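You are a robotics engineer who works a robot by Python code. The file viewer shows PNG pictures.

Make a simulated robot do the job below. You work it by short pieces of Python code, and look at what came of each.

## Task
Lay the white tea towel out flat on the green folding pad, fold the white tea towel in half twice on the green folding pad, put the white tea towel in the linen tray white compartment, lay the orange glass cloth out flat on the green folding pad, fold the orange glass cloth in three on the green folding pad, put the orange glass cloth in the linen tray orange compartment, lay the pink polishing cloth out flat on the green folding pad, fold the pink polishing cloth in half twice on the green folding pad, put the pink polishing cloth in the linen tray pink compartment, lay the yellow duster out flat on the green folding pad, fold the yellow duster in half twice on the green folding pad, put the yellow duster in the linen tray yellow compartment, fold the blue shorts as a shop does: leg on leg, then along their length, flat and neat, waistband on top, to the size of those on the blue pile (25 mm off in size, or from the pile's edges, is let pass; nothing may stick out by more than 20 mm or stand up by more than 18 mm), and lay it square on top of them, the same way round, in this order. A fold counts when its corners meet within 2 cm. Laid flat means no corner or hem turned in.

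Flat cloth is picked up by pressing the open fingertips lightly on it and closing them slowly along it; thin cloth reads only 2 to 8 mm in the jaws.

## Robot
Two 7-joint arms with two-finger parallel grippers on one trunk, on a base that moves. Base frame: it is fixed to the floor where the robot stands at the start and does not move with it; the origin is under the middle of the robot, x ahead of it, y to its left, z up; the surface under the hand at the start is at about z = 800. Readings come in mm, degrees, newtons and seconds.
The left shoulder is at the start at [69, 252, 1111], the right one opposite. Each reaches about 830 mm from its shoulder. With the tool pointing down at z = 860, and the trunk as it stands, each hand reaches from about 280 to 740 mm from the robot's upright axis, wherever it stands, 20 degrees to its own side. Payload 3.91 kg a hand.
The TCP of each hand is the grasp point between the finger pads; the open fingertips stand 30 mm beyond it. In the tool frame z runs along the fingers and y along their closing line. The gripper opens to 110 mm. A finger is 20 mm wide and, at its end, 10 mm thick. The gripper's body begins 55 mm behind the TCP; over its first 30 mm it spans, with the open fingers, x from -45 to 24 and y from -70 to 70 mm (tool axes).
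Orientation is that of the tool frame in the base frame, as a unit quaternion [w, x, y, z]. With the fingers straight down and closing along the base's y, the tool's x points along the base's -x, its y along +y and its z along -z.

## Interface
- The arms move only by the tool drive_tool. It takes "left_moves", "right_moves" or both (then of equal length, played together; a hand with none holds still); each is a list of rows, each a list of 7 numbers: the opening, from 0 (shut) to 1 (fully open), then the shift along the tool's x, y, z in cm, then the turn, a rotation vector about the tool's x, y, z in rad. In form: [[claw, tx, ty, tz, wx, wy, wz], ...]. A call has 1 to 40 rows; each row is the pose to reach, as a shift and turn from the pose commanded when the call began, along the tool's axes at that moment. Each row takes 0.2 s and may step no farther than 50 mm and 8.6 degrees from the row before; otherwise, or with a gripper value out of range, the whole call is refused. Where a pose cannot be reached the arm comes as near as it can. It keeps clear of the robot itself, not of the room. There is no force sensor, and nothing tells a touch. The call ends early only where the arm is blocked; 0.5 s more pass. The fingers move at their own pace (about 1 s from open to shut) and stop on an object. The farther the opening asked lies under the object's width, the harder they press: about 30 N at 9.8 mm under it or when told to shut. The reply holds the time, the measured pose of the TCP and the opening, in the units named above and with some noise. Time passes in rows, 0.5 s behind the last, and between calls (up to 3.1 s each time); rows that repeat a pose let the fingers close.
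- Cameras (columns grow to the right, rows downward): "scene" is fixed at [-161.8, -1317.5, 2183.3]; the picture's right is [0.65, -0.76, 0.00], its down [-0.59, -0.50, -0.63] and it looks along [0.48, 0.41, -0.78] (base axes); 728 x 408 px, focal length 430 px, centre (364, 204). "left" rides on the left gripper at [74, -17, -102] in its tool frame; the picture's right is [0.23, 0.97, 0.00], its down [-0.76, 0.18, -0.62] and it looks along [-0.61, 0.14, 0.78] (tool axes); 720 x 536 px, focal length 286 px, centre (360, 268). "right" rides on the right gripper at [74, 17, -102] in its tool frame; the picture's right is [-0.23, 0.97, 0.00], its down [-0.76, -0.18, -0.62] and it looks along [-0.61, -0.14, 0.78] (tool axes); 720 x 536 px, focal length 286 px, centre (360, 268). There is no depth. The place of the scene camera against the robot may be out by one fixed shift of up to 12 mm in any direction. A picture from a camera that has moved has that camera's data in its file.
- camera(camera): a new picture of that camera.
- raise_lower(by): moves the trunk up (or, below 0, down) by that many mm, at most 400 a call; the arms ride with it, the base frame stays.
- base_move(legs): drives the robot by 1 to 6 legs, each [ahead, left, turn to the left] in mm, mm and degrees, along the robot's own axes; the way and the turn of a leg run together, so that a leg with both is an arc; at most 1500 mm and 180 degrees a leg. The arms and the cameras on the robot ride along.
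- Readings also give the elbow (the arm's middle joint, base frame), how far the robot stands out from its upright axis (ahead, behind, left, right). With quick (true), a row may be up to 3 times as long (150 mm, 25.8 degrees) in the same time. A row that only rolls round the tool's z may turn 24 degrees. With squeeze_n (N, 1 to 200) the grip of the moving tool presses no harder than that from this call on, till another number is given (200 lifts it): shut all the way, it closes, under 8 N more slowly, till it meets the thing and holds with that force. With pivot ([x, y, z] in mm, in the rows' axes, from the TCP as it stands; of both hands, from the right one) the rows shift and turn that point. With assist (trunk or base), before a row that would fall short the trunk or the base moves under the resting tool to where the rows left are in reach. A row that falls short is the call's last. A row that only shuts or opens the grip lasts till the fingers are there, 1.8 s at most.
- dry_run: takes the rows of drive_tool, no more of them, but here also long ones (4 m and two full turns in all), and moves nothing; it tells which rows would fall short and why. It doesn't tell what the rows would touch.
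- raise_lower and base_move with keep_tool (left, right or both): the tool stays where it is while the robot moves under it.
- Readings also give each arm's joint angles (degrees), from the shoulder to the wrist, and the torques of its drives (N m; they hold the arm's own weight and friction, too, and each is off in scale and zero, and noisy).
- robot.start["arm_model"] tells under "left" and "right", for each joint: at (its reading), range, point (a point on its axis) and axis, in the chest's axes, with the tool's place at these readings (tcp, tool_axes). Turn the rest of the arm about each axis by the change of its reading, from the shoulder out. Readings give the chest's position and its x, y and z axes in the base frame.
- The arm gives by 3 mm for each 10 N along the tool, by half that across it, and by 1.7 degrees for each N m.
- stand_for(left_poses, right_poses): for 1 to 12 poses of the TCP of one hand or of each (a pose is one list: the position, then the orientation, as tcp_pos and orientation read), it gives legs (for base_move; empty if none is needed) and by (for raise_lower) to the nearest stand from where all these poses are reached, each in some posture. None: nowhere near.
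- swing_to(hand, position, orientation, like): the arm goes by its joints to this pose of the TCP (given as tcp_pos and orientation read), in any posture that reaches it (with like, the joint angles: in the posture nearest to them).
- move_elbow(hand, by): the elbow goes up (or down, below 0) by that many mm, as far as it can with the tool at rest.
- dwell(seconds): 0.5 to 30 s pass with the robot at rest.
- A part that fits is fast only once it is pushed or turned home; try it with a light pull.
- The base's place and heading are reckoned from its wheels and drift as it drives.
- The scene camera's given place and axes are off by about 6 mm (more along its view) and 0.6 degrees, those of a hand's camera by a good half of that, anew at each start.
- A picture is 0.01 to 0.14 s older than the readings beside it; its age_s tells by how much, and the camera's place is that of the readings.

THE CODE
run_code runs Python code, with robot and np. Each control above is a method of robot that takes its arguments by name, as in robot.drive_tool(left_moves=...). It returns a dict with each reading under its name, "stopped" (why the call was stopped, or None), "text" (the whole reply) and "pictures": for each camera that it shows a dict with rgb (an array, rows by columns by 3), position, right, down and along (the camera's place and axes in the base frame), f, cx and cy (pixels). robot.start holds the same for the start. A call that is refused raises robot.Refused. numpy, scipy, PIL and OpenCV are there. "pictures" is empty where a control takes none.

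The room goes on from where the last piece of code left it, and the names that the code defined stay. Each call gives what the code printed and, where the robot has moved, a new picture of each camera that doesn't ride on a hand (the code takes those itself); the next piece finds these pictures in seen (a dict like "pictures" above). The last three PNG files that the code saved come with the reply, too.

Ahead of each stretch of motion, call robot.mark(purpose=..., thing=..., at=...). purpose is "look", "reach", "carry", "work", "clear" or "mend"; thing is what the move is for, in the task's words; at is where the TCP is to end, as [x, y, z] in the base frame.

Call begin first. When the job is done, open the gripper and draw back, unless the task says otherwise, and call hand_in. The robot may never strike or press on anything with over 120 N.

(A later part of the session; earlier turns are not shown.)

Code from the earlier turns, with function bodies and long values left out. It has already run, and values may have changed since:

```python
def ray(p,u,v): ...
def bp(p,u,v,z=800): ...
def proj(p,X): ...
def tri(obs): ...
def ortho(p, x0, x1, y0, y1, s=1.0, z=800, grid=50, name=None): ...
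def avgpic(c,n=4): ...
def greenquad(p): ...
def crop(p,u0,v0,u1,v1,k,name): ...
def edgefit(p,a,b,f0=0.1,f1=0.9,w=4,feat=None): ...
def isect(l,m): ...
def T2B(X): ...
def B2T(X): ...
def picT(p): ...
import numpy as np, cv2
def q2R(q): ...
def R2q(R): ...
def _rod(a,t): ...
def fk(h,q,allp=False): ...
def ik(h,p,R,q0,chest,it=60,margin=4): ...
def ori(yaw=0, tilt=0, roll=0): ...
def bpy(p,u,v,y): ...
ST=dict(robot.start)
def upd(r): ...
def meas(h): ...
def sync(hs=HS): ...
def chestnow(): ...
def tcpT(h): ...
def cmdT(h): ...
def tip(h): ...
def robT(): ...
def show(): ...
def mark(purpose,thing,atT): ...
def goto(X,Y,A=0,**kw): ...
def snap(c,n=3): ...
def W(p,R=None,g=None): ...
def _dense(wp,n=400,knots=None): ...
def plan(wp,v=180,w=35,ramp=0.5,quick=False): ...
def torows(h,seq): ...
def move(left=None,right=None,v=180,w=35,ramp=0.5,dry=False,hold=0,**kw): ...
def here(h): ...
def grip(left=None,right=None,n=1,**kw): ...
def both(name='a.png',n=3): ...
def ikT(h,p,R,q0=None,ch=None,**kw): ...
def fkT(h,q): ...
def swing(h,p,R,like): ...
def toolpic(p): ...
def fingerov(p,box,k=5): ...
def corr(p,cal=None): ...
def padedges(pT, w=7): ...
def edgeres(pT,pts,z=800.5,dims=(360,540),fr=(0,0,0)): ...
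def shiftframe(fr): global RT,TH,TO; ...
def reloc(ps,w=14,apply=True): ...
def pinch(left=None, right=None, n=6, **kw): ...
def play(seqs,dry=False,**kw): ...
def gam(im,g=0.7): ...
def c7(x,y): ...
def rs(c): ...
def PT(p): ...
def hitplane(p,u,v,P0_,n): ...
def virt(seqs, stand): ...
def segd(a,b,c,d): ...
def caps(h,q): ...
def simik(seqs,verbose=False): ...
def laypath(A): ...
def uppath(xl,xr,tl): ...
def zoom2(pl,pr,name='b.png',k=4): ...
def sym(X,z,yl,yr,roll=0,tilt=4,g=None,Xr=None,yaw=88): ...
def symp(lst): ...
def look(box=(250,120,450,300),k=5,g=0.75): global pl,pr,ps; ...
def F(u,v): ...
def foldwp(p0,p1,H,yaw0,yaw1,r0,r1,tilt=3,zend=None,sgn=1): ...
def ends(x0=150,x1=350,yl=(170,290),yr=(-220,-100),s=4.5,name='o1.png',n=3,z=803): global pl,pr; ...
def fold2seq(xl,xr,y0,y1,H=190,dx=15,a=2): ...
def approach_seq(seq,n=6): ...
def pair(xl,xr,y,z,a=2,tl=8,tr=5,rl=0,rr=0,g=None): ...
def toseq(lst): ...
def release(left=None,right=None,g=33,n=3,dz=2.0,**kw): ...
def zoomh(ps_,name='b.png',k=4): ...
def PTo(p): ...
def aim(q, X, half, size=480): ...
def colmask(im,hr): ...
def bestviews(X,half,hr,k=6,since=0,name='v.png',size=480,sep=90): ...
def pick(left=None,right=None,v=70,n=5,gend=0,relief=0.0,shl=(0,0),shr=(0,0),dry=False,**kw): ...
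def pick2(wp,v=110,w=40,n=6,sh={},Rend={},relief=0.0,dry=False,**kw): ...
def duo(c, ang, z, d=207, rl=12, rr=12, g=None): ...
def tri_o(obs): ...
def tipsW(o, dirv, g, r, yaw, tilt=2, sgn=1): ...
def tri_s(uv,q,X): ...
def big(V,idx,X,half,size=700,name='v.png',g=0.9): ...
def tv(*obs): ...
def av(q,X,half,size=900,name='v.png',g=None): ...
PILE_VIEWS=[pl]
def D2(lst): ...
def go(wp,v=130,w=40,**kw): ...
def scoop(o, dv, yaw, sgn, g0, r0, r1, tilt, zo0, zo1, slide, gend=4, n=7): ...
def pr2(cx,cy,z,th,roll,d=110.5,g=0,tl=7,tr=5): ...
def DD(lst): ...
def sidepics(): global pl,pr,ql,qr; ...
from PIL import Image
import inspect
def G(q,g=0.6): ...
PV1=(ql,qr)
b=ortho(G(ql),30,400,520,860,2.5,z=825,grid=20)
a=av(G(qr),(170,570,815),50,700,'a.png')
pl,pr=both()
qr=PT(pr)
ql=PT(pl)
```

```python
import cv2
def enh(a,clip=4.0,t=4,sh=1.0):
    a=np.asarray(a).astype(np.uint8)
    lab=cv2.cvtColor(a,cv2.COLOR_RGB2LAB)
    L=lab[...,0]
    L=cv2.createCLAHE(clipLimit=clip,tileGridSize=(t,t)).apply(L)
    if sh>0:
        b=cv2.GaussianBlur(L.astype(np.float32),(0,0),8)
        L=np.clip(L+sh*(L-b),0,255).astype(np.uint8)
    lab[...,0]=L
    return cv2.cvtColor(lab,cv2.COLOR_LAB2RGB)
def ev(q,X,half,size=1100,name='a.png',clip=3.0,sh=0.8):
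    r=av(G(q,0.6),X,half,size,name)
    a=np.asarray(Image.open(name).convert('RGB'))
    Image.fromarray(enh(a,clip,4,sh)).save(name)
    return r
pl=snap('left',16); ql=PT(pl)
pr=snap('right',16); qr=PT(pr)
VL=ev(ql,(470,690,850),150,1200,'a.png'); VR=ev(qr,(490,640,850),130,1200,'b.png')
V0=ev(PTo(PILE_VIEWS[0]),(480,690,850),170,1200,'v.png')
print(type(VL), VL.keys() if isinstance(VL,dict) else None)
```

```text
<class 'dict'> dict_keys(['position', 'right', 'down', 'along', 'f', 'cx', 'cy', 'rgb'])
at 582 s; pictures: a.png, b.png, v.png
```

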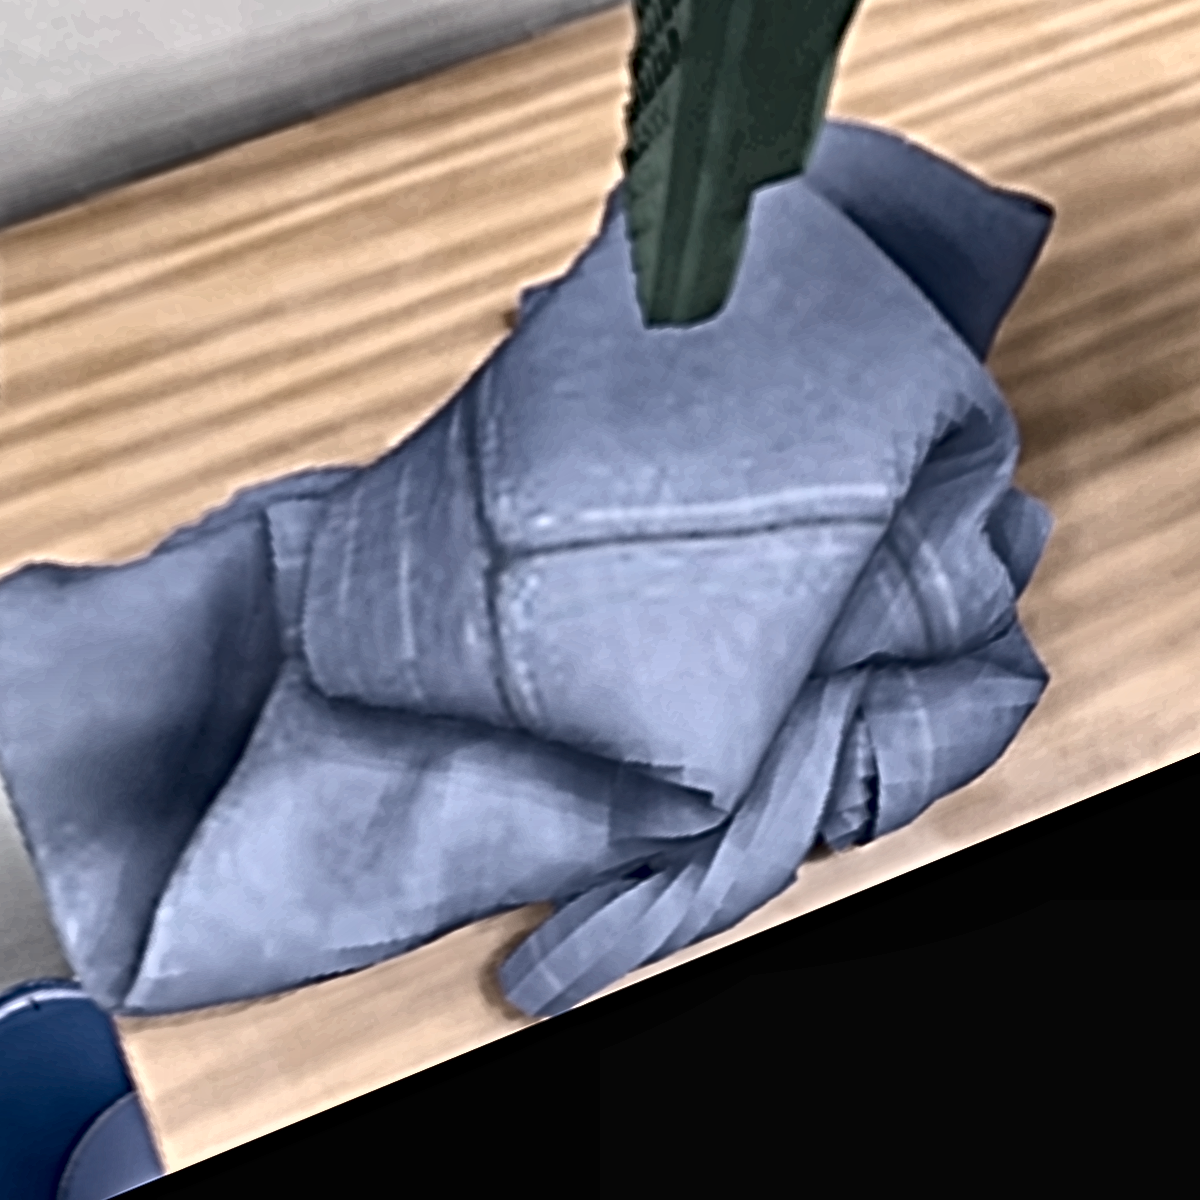

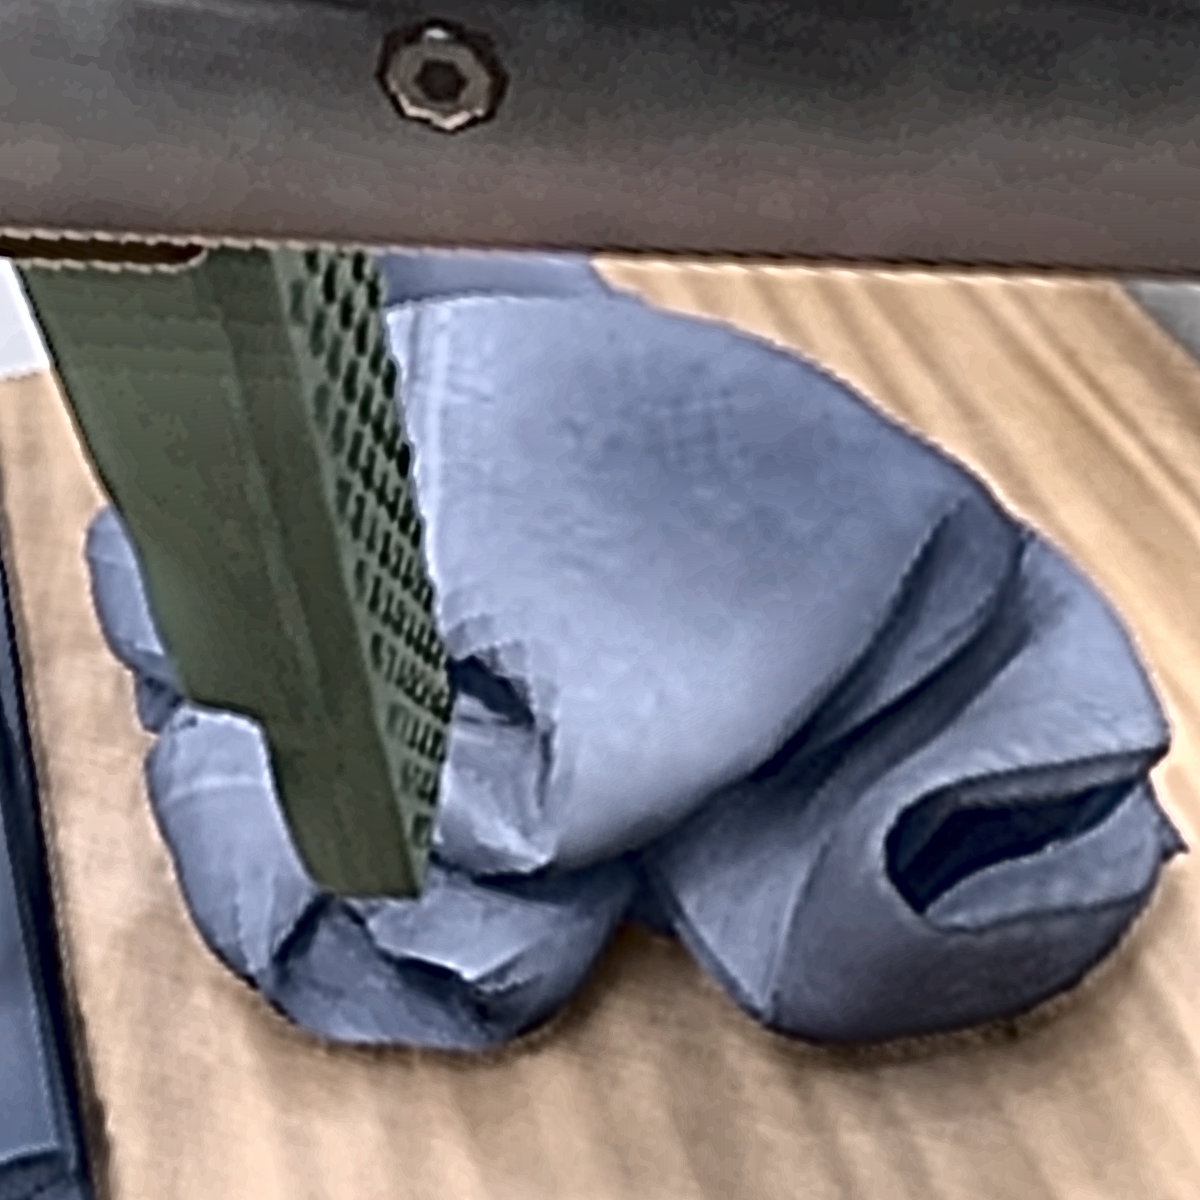

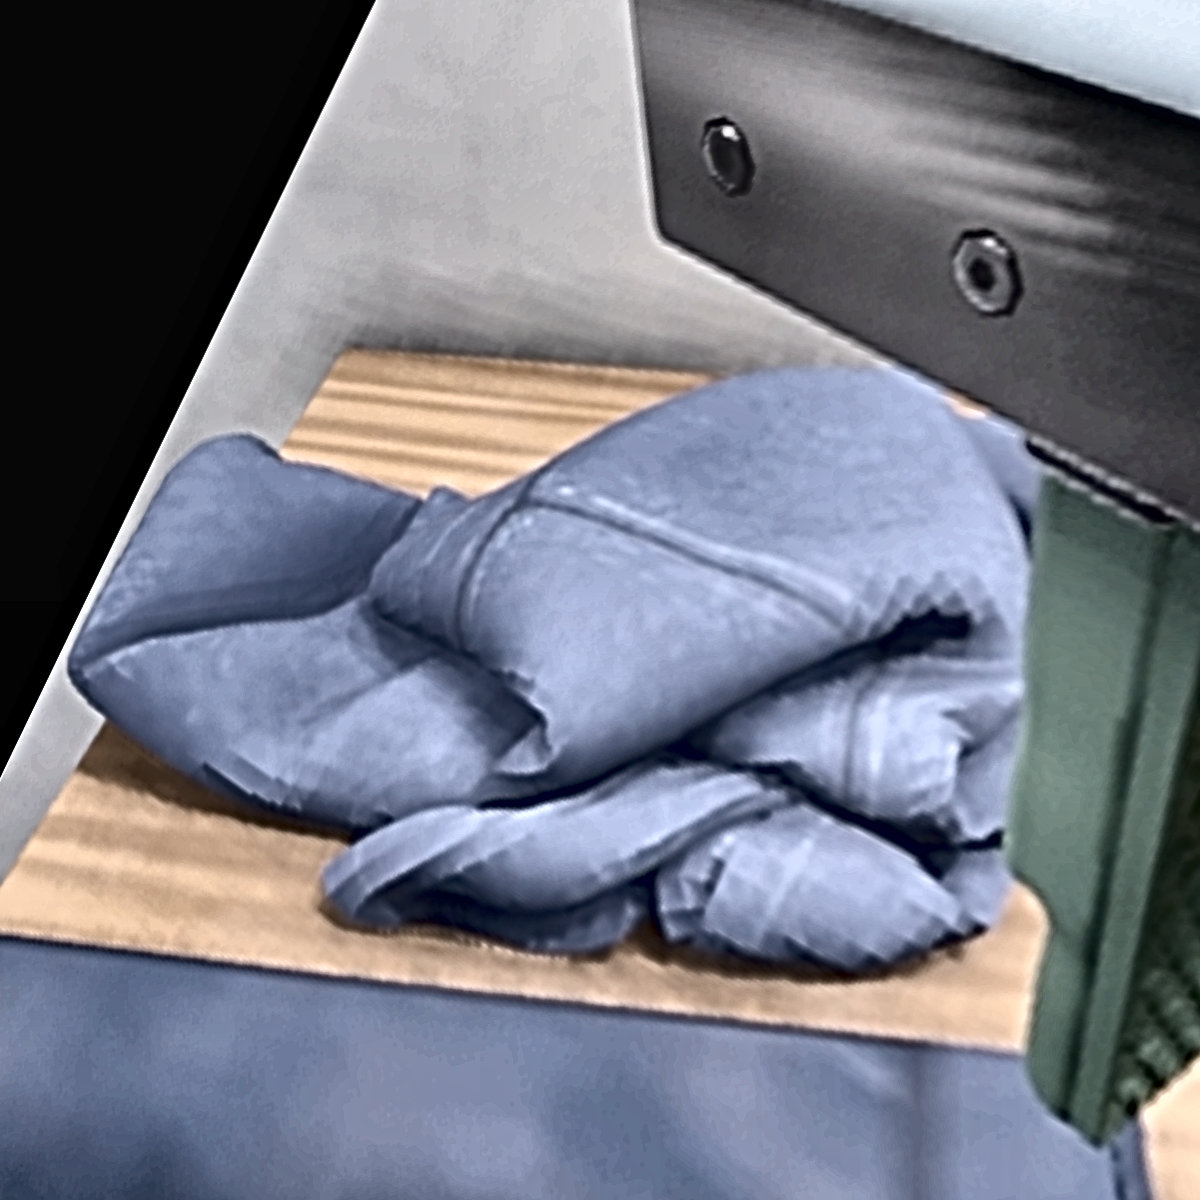

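```python
V1=ev(PV1[0],(480,690,850),170,1200,'v.png')
print('T',tri([(VL,497,557),(V0,527,497)]))
print('wb fold near',tri([(VL,312,685),(V0,370,590)]))
print('2nd layer far',tri([(VL,268,507),(V0,435,490)]))
print('corner',tri([(VL,728,812),(V0,548,772)]))
print('leg tip left',tri([(VL,122,1010),(V0,72,670)]))
print('loop',tri([(VL,505,985),(V0,325,885)]))
print('far small',bp(VL,520,295,803), 'right corner', bp(VL,1052,212,830), bp(VL,1052,212,850))
```

```text
T (array([476.98005929, 711.18172339, 883.36811102]), [array([ 4.7, -7. ]), array([-6.3,  3.1])])
wb fold near (array([488.22384028, 761.67759081, 839.22503515]), [array([ 2.6, -3.5]), array([-3.4,  1.2])])
2nd layer far (array([538.36116523, 753.21674508, 844.20085256]), [array([ 0.9, -1.3]), array([-1.2,  0.5])])
corner (array([407.43769639, 690.74808271, 851.50690882]), [array([-2.3,  3.8]), array([ 3.8, -1.8])])
leg tip left (array([433.23154829, 827.7240619 , 845.16144823]), [array([-0.1,  0.1]), array([ 0.1, -0. ])])
loop (array([405.17031313, 752.14386121, 803.45134154]), [array([-1.3,  2.1]), array([ 2.2, -0.7])])
far small [603.07776971 649.55296567 803.        ] right corner [532.3156131  493.68127981 830.        ] [520.01806065 511.49003226 850.        ]
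at 582 s; pictures: v.png
```

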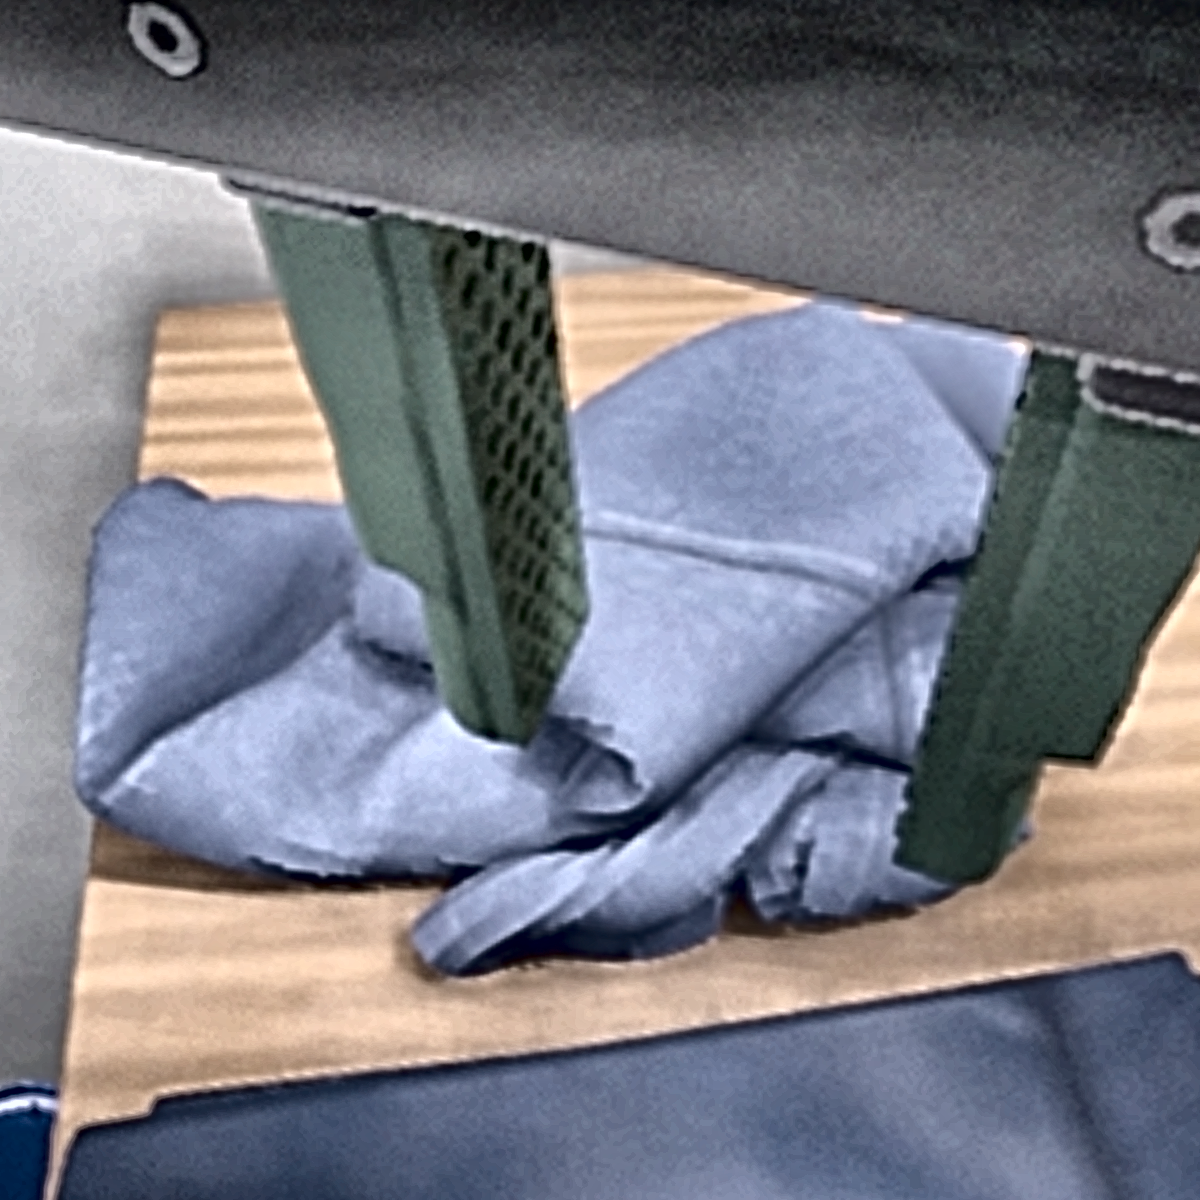

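```python
mark('reach','blue shorts',(490,738,850))
go({'left':[W((475,745,975),ori(-70,6,0),75),W((488,742,935),ori(-110,0,6),75)]},v=160,w=38)
pl=snap('left',9); ql=PT(pl); print(ql['position'])
V2=ev(ql,(490,730,850),130,1200,'a.png')
print('T',proj(V2,(477,711,883)))
```

```text
sim [  0.2 153.7]
DRY 15 every row is in reach
left tip [488.  741.2 934.8] err [ 0.  -0.7 -0.2] ang 0.2 gap 75.3 q [124  20 -90  52  92 -88 -78]
right tip [453.7 468.5 985.1] err [-1.3 -1.5  0.1] ang 0.1 gap 74.8 q [129  14 -90  57 100 -88 -21]
robot [-2.006e+02  5.503e+02  4.000e-01] chest 1116.2 t 585.6 stopped None
[ 481.64920516  824.60223866 1064.99128515]
T [674.79818198 448.55897098]
at 586 s; pictures: scene, a.png
```

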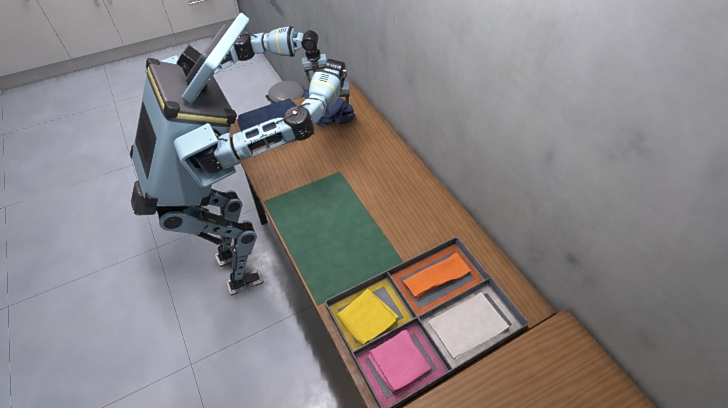

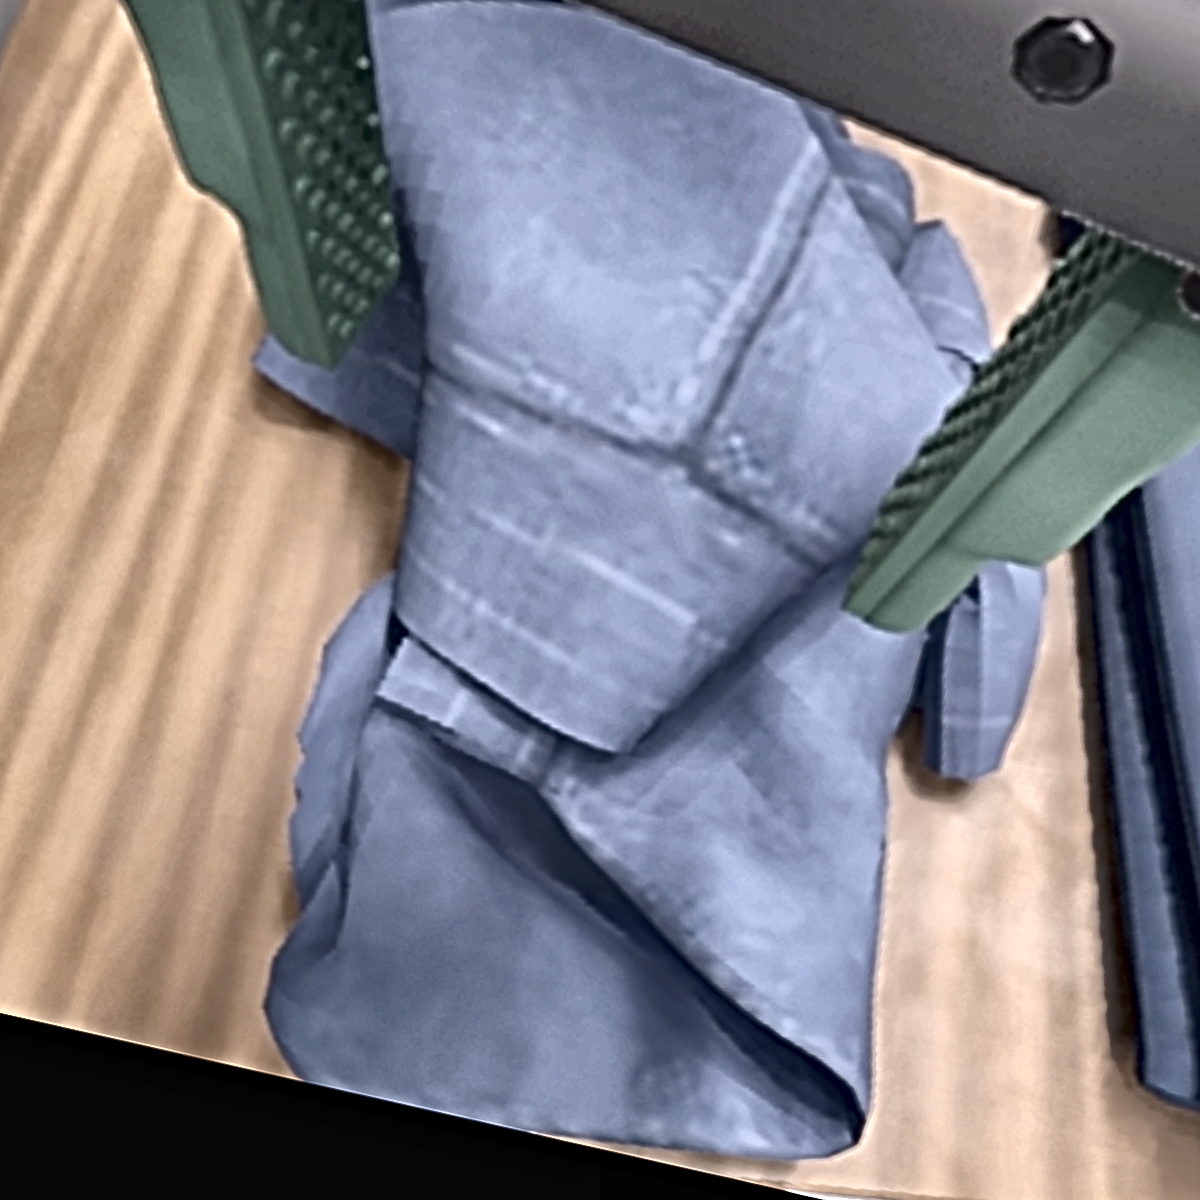

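```python
pl=snap('left',20); ql=PT(pl); QL2=ql
VA=ev(ql,(520,755,845),55,1000,'a.png',clip=2.0,sh=0.5)
VB=ev(ql,(585,660,815),60,1000,'b.png',clip=2.0,sh=0.5)
print('A corner',tri([(VL,268,507),(V0,435,490),(V2,377,695)]))
print('A seam',tri([(VL,290,660),(V2,540,785)]))
print('B',tri([(VL,520,295),(V2,254,358)]))
print('fold near',tri([(VL,318,690),(V2,625,752)]))
print('T',tri([(VL,497,557),(V2,690,462)]))
print('leg tip',tri([(VL,122,1010),(V2,860,1140)]))
```

```text
A corner (array([536.56084992, 753.32205897, 845.32173565]), [array([1.9, 1.9]), array([-3.1,  0.5]), array([-3.9, -4.1])])
A seam (array([500.49205525, 766.07570222, 830.45465912]), [array([-1.7,  3. ]), array([-1.9, -3.6])])
B (array([590.80006485, 654.25737973, 820.24469   ]), [array([ 0.6, -3.8]), array([2.8, 3.7])])
fold near (array([482.1741165 , 761.85910796, 846.13388949]), [array([-0.8,  1.5]), array([-1. , -1.8])])
T (array([474.47338988, 713.8443154 , 884.62534818]), [array([-1.6,  4. ]), array([-2.5, -4.3])])
leg tip (array([433.62054562, 829.57199477, 842.23344336]), [array([-4. ,  4.3]), array([-3. , -6.4])])
at 586 s; pictures: a.png, b.png
```

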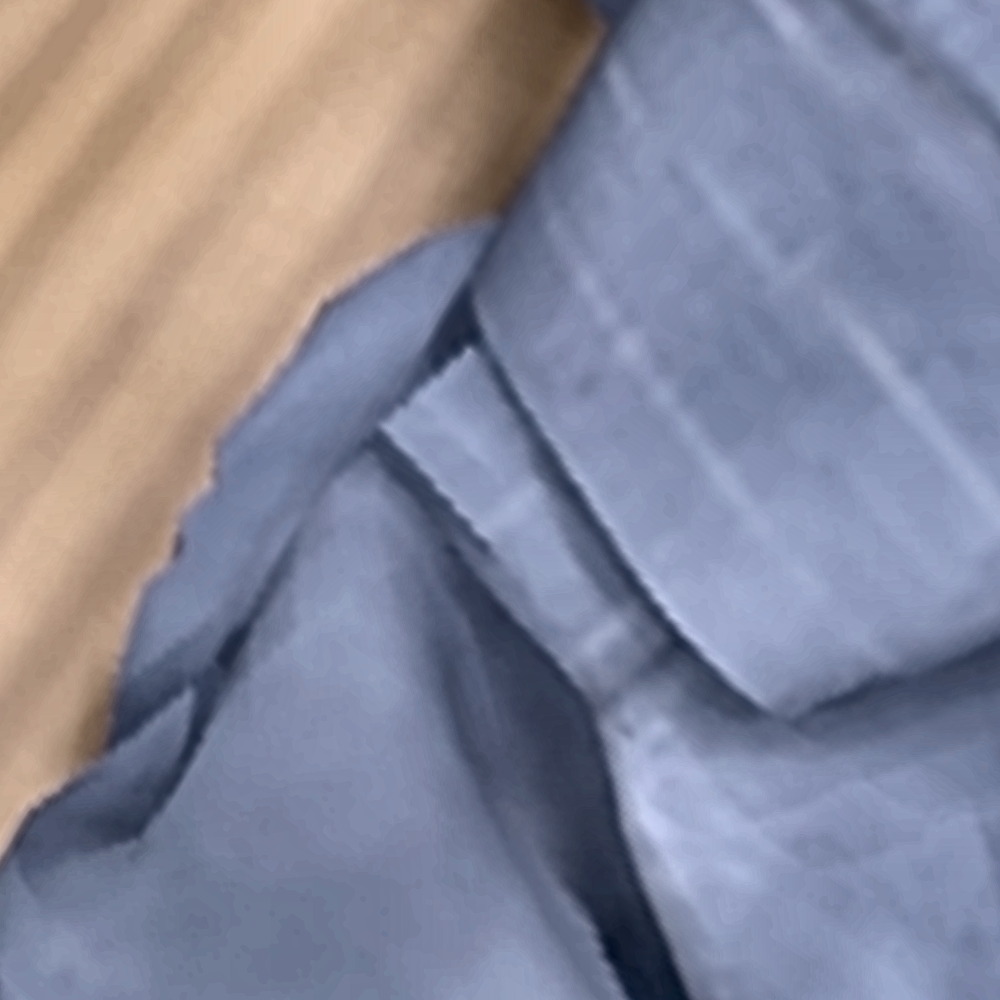

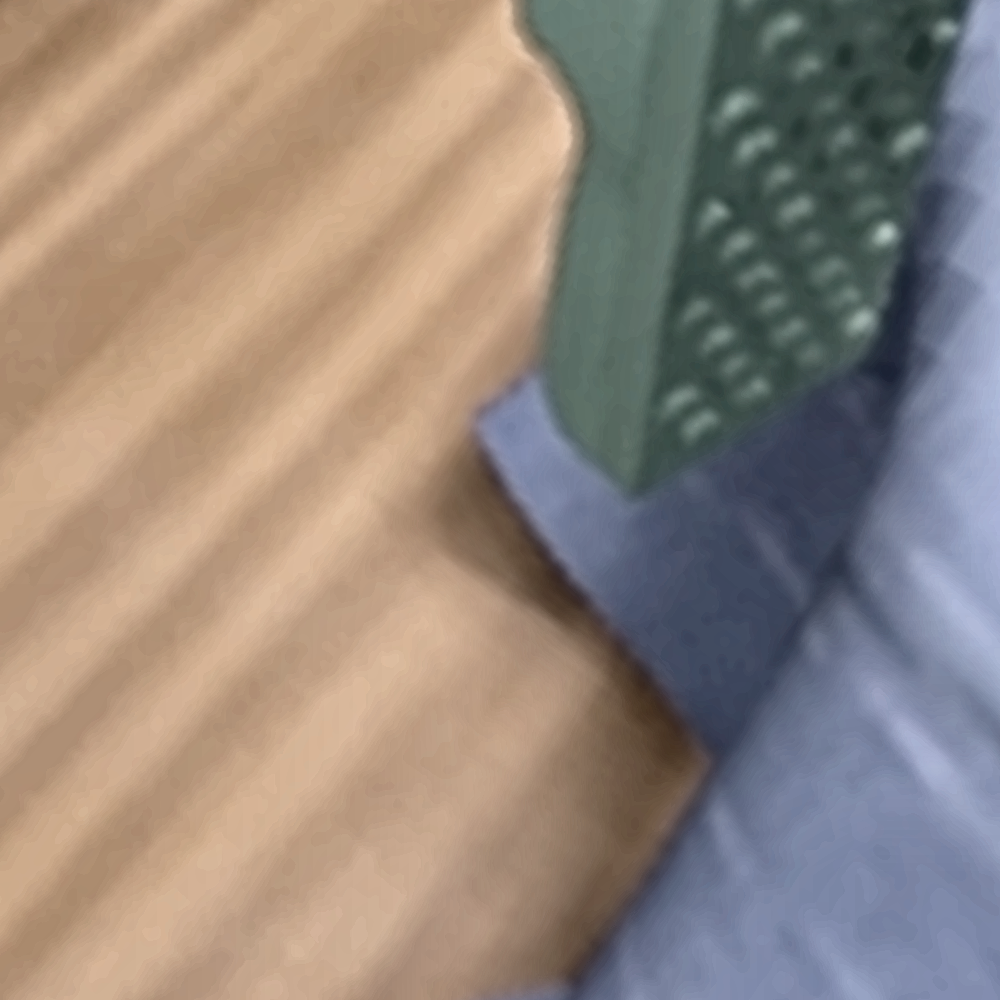

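```python
am=robot.start['arm_model']
for h in ('left','right'):
    print(h,[j['range'] for j in (am[h]['joints'] if isinstance(am[h],dict) and 'joints' in am[h] else [])] or am[h])
r=robot.camera(camera='scene'); print({k:v for k,v in r.items() if k not in('pictures','text')})
import dis
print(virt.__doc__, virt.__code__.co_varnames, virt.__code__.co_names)
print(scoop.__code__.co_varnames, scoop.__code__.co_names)
rows=scoop(np.array([0.,0.]),np.array([0,-1.]),0,1,36,7,18,3,801,802,12)
for w in rows: print(np.round(w[0],1), np.round(w[1][:,2],2), w[2])
```

```text
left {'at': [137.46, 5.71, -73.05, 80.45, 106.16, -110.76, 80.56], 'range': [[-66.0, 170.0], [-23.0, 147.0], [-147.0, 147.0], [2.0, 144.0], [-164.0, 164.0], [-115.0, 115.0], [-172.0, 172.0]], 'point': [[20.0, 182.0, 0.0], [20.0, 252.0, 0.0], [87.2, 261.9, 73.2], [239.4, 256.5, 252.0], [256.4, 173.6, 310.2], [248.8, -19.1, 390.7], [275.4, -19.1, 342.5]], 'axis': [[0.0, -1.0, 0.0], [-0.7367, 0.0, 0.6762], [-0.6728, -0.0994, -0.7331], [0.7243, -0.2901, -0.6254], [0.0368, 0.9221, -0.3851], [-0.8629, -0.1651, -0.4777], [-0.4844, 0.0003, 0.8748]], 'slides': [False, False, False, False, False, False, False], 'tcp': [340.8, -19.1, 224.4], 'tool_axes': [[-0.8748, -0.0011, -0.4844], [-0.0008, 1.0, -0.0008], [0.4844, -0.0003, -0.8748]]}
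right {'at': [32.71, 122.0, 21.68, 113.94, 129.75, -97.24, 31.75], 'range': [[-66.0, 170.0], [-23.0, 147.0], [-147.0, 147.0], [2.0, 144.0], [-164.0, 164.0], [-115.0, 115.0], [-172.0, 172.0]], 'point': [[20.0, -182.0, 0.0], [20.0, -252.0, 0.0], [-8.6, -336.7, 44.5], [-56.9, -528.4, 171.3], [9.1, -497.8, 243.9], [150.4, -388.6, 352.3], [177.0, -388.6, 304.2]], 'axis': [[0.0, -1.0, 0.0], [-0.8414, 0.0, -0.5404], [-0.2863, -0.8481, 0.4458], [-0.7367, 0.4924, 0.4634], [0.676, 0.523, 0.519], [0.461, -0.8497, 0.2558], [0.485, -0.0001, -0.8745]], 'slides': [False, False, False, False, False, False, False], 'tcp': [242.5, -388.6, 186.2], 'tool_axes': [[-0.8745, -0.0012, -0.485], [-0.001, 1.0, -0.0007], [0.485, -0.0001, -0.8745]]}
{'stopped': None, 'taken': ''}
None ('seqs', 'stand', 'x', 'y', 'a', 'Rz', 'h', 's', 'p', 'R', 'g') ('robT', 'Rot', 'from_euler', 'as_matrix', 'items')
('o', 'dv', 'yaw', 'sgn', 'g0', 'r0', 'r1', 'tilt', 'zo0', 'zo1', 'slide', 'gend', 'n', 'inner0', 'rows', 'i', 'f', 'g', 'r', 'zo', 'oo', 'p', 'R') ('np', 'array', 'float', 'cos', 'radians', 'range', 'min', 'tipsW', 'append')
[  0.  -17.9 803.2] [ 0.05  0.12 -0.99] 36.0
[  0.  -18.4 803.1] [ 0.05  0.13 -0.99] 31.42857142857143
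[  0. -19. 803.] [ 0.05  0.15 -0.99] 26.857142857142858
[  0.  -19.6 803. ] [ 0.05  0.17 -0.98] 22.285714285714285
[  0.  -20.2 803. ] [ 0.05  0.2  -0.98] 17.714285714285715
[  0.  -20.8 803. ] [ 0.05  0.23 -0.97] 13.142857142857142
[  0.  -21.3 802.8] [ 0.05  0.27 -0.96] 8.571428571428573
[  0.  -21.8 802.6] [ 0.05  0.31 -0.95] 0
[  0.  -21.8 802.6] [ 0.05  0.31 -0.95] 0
at 586 s; pictures: none, as the robot has not moved
```

```python
def simstand(wp,stand,v=160,w=38):
    s=plan(wp,v,w)
    return simik(virt(s,stand))
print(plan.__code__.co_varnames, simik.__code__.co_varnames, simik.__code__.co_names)
wp={'left':[W((488,742,935),ori(-110,0,6),40),W((520,760,900),ori(-110,0,0),40),W((522,756,840),ori(-110,0,-8),40)],
    'right':[W((520,560,960),ori(10,10,0),40),W((572,640,900),ori(-35,10,0),40),W((572,640,803),ori(-35,10,-8),40)]}
for st in [(-150,680,0),(-150,680,8),(-160,660,10),(-140,700,5),(-170,680,12),(-200,550,0)]:
    try:
        s=plan(wp,160,38)
        print(st, simik(virt(s,st)))
    except Exception as e: print(st,e)
```

```text
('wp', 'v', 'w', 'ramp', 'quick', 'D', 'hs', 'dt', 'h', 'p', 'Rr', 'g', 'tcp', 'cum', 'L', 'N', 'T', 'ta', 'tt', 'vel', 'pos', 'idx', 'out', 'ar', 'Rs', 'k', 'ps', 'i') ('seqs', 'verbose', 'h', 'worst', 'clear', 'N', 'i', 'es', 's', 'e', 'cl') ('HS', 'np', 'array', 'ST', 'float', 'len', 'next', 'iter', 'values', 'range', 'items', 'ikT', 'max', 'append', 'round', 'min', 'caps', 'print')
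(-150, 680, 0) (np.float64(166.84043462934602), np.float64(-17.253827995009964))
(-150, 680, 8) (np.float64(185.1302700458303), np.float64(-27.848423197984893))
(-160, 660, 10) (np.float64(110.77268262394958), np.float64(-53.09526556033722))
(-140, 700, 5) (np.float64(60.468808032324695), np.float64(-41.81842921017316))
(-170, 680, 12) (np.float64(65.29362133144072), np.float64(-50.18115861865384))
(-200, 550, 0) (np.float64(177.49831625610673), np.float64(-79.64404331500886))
at 586 s; pictures: none, as the robot has not moved
```

```python
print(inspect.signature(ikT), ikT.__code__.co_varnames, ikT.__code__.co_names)
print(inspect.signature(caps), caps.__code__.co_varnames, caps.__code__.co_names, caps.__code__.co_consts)
print(type(ST), {k:(v if k!='pictures' and k!='text' else None) for k,v in ST.items()} if isinstance(ST,dict) else ST)
s=plan(wp,160,38)
simik(virt(s,(-150,680,8)),verbose=True)
```

```text
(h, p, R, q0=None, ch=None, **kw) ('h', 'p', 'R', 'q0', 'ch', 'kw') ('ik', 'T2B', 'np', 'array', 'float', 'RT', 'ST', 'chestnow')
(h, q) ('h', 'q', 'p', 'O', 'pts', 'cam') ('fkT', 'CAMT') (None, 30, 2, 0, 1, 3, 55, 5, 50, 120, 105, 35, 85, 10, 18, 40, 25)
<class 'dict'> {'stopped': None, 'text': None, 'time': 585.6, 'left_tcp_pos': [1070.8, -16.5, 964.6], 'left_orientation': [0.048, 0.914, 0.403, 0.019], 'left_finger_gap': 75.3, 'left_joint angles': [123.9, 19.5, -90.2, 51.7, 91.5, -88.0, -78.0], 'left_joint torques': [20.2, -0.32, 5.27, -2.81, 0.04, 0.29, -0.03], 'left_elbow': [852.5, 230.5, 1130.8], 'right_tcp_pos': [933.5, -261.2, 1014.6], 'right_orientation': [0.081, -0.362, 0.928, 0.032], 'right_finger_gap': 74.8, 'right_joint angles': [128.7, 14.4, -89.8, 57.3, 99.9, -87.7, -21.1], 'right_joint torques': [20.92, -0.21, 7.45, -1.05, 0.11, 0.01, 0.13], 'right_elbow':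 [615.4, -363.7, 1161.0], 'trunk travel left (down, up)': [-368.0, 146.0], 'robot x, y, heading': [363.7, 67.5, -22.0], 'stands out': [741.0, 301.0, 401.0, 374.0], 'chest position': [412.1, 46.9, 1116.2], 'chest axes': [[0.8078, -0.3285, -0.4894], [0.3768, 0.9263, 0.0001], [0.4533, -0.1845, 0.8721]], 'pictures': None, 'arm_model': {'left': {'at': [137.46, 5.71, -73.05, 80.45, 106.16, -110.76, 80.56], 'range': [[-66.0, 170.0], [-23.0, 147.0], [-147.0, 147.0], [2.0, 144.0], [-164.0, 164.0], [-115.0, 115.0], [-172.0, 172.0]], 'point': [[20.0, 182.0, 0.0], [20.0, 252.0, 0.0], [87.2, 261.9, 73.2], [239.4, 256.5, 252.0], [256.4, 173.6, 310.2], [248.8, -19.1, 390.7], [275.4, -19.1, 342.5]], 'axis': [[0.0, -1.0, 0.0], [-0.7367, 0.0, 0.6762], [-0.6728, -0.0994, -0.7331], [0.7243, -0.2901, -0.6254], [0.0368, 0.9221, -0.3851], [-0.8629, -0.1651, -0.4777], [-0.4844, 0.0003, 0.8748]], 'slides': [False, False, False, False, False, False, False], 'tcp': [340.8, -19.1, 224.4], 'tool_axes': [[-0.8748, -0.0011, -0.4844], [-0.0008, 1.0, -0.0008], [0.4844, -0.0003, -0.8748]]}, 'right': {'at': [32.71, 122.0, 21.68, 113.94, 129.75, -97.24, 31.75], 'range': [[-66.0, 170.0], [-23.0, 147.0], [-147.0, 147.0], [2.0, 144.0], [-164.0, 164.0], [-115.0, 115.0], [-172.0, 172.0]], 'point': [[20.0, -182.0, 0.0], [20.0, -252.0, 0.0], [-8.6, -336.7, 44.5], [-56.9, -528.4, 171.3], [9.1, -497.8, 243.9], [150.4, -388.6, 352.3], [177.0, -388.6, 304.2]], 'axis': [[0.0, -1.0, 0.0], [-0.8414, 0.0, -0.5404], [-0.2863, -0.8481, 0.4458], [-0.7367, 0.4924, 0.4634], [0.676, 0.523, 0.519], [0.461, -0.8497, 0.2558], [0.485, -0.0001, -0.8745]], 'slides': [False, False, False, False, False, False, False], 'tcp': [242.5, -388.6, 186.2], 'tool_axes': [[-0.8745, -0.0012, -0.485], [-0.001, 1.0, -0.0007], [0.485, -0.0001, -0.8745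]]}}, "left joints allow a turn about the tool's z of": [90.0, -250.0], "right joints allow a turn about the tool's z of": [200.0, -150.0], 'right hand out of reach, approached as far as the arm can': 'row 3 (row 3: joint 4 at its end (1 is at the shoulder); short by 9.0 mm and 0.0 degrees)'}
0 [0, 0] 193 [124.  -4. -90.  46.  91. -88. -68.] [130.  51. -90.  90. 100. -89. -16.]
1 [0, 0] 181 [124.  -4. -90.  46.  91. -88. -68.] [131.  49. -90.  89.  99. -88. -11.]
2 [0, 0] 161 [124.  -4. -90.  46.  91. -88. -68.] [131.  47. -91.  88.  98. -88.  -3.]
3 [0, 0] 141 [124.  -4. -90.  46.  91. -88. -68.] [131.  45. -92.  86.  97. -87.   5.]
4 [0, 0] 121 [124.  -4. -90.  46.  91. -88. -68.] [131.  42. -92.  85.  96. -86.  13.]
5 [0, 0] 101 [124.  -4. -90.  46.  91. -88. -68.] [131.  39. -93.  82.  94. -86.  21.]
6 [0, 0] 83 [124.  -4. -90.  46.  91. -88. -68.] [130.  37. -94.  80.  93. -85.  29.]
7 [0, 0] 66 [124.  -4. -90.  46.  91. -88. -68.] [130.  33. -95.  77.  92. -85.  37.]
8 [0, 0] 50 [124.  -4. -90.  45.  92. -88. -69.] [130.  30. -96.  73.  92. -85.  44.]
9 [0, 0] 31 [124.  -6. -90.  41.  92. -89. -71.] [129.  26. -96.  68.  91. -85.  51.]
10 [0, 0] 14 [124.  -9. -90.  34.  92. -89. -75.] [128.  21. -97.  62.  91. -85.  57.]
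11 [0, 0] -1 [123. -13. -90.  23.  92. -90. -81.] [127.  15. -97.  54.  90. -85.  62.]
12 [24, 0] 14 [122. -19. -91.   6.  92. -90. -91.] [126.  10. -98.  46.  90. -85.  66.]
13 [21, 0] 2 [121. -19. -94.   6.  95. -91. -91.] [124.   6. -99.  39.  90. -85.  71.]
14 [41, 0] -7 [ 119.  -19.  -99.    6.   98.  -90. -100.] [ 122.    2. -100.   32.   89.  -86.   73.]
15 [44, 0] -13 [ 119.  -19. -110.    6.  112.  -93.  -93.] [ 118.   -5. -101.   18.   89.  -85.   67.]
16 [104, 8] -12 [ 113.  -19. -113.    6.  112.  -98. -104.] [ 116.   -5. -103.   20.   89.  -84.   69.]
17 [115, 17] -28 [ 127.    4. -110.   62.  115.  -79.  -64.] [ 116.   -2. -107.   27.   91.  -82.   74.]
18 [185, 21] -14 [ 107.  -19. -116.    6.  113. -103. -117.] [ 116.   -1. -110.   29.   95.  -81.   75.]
at 586 s; pictures: none, as the robot has not moved
```

```python
def vtest(wp,stand,dry=True):
    s=plan(wp,160,38); s=virt(s,stand)
    print(stand,'sim',np.round(simik(s),1))
    if dry:
        try: play(s,dry=True)
        except Exception as e: print('ERR',e)
    return s
def qs_(h,p,R,stand):
    s=virt({h:[(np.array(p,float),R,0)]},stand)[h][0]
    return ikT(h,s[0],s[1])
for st in [(-150,625,3),(-150,640,3),(-160,640,5)]:
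    print(st)
    for t in (15,25): print(' B',t,[np.round(x,0) for x in qs_('right',(576,645,804),ori(55,t,8),st)])
    for t,r in ((10,8),(15,12)): print(' A',t,r,[np.round(x,0) for x in qs_('left',(524,757,838),ori(-110,t,r),st)])
```

```text
(-150, 625, 3)
 B 15 [array([111., -19., -88.,   6., 105., -77., -50.]), np.float64(126.0)]
 B 25 [array([109.,  -5., -84.,  17., 102., -65., -38.]), np.float64(6.0)]
 A 10 8 [array([113.,  13., -88.,  49.,  93., -77., -78.]), np.float64(0.0)]
 A 15 12 [array([112.,  18., -86.,  54.,  95., -72., -77.]), np.float64(0.0)]
(-150, 640, 3)
 B 15 [array([111., -19., -86.,   6., 103., -76., -53.]), np.float64(141.0)]
 B 25 [array([109.,  -7., -84.,  11., 103., -66., -43.]), np.float64(2.0)]
 A 10 8 [array([113.,  11., -88.,  48.,  93., -77., -77.]), np.float64(0.0)]
 A 15 12 [array([112.,  16., -86.,  53.,  95., -72., -76.]), np.float64(0.0)]
(-160, 640, 5)
 B 15 [array([112.,  -0., -95.,  23., 106., -68., -31.]), np.float64(25.0)]
 B 25 [array([109.,  -4., -83.,  11., 103., -66., -43.]), np.float64(2.0)]
 A 10 8 [array([114.,   3., -88.,  35.,  94., -77., -84.]), np.float64(0.0)]
 A 15 12 [array([112.,   9., -85.,  42.,  96., -73., -82.]), np.float64(0.0)]
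at 586 s; pictures: none, as the robot has not moved
```

```python
s=snap('scene',5); qs=PT(s)
im=Image.fromarray(gam(s['rgb'],0.6)).crop((150,150,310,310)).resize((1120,1120),Image.BICUBIC)
from PIL import ImageDraw
d=ImageDraw.Draw(im)
def P2(X):
    u,v=proj(qs,X); return ((u+0.5-150)*7,(v+0.5-150)*7)
rx,ry,_=robT()
for dy,c in ((-110,'red'),(110,'yellow')):
    for dx in (0,100,200):
        d.line([P2((rx+dx,ry+dy,0)),P2((rx+dx,ry+dy,700))],fill=c)
    for z in range(0,701,100):
        d.line([P2((rx,ry+dy,z)),P2((rx+200,ry+dy,z))],fill=c)
d.line([P2((48,780,0)),P2((48,780,760))],fill='cyan')
im.save('a.png')
```

```text
at 586 s; pictures: a.png
```

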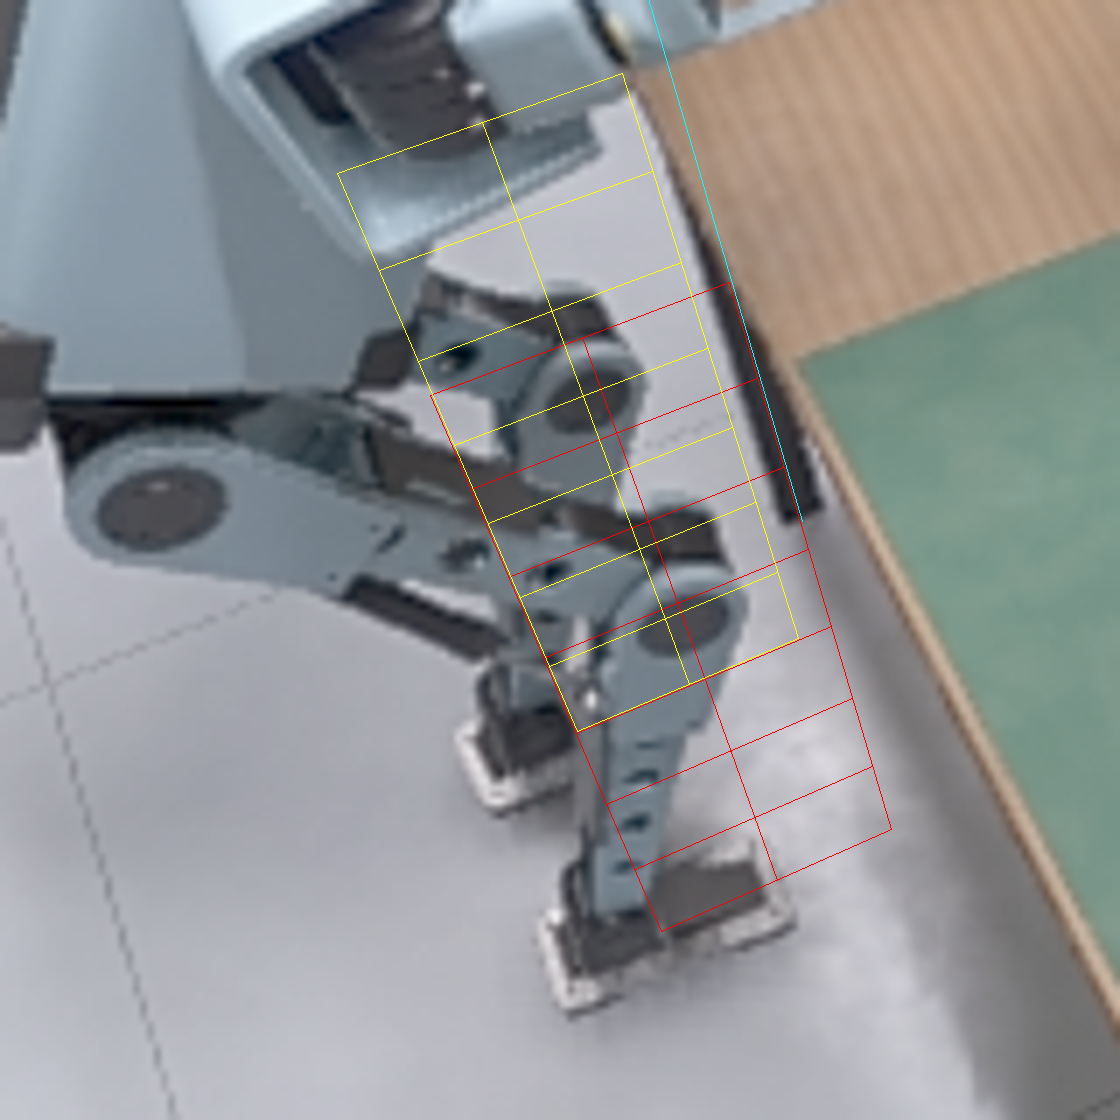

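```python
for st in [(-125,585,10),(-125,600,8),(-130,610,10)]:
    print(st)
    for t in (15,22): print(' B',t,[np.round(x,0) for x in qs_('right',(576,645,804),ori(55,t,8),st)])
    for t,r in ((15,0),(20,10)): print(' Bii',t,r,[np.round(x,0) for x in qs_('right',(576,645,804),ori(-35,t,r),st)])
    for t,r in ((5,5),(10,8),(15,12)): print(' A',t,r,[np.round(x,0) for x in qs_('left',(524,757,838),ori(-110,t,r),st)])
```

```text
(-125, 585, 10)
 B 15 [array([111.,   3., -90.,  31.,  99., -71., -21.]), np.float64(0.0)]
 B 22 [array([109.,  11., -89.,  45.,  97., -63., -16.]), np.float64(0.0)]
 Bii 15 0 [array([ 113.,  -12., -104.,   20.,   85.,  -77.,   80.]), np.float64(0.0)]
 Bii 20 10 [array([ 116.,    3., -104.,   52.,   74.,  -69.,   99.]), np.float64(0.0)]
 A 5 5 [array([115.,   5., -90.,  44.,  92., -80., -82.]), np.float64(0.0)]
 A 10 8 [array([113.,   9., -88.,  47.,  94., -77., -82.]), np.float64(0.0)]
 A 15 12 [array([112.,  13., -86.,  52.,  96., -73., -82.]), np.float64(0.0)]
(-125, 600, 8)
 B 15 [array([111.,   0., -90.,  26., 100., -72., -25.]), np.float64(0.0)]
 B 22 [array([109.,   9., -89.,  43.,  98., -63., -19.]), np.float64(0.0)]
 Bii 15 0 [array([ 113.,  -14., -104.,   16.,   85.,  -76.,   76.]), np.float64(0.0)]
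 Bii 20 10 [array([ 115.,    2., -104.,   52.,   74.,  -68.,   97.]), np.float64(0.0)]
 A 5 5 [array([115.,   8., -91.,  48.,  91., -80., -78.]), np.float64(0.0)]
 A 10 8 [array([113.,  11., -88.,  51.,  93., -77., -78.]), np.float64(0.0)]
 A 15 12 [array([111.,  16., -86.,  56.,  95., -73., -78.]), np.float64(0.0)]
(-130, 610, 10)
 B 15 [array([111.,   7., -90.,  35.,  99., -71., -21.]), np.float64(0.0)]
 B 22 [array([109.,  15., -89.,  47.,  98., -63., -18.]), np.float64(0.0)]
 Bii 15 0 [array([ 114.,   -4., -104.,   31.,   84.,  -77.,   84.]), np.float64(0.0)]
 Bii 20 10 [array([ 116.,    7., -104.,   56.,   73.,  -68.,   99.]), np.float64(0.0)]
 A 5 5 [array([115.,   0., -90.,  38.,  92., -80., -82.]), np.float64(0.0)]
 A 10 8 [array([113.,   5., -88.,  43.,  94., -77., -82.]), np.float64(0.0)]
 A 15 12 [array([112.,   9., -86.,  48.,  95., -73., -81.]), np.float64(0.0)]
at 586 s; pictures: none, as the robot has not moved
```

```python
mark('reach','blue shorts',(570,645,900))
goto(-128,592,9)
show()
pl,pr=both()
print(reloc([pl,pr],apply=False))
ql=PT(pl); qr=PT(pr)
V3=ev(qr,(560,680,830),130,1000,'b.png'); V4=ev(ql,(540,700,830),150,1000,'v.png')
for V in (V3,V4): print([np.round(proj(V,X)) for X in ((536.5,753.3,845.3),(591,654,820),(474.5,713.8,884.6))])
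```

```text
left tip [509.7 807.4 933.6] err [0. 0. 0.] ang 0.0 gap 75.3 q [124  20 -90  52  92 -88 -78]
right tip [494.  533.2 984.6] err [0. 0. 0.] ang 0.0 gap 74.8 q [129  14 -90  57 100 -88 -21]
robot [-163.4  565.5    4.3] chest 1115.7 t 589.0 stopped stopped in leg 1: the robot was blocked (the scanner: something stands in the base's way); the commanded pose is now the measured one
reloc [0. 0. 0.] [[0, 0, 0, 0], [0, 0, 0, 0]] res 0.00
None
[array([308., 318.]), array([651., 553.]), array([100., 360.])]
[array([468., 621.]), array([384., 393.]), array([753., 444.])]
at 589 s; pictures: scene, a.png, b.png, v.png
```

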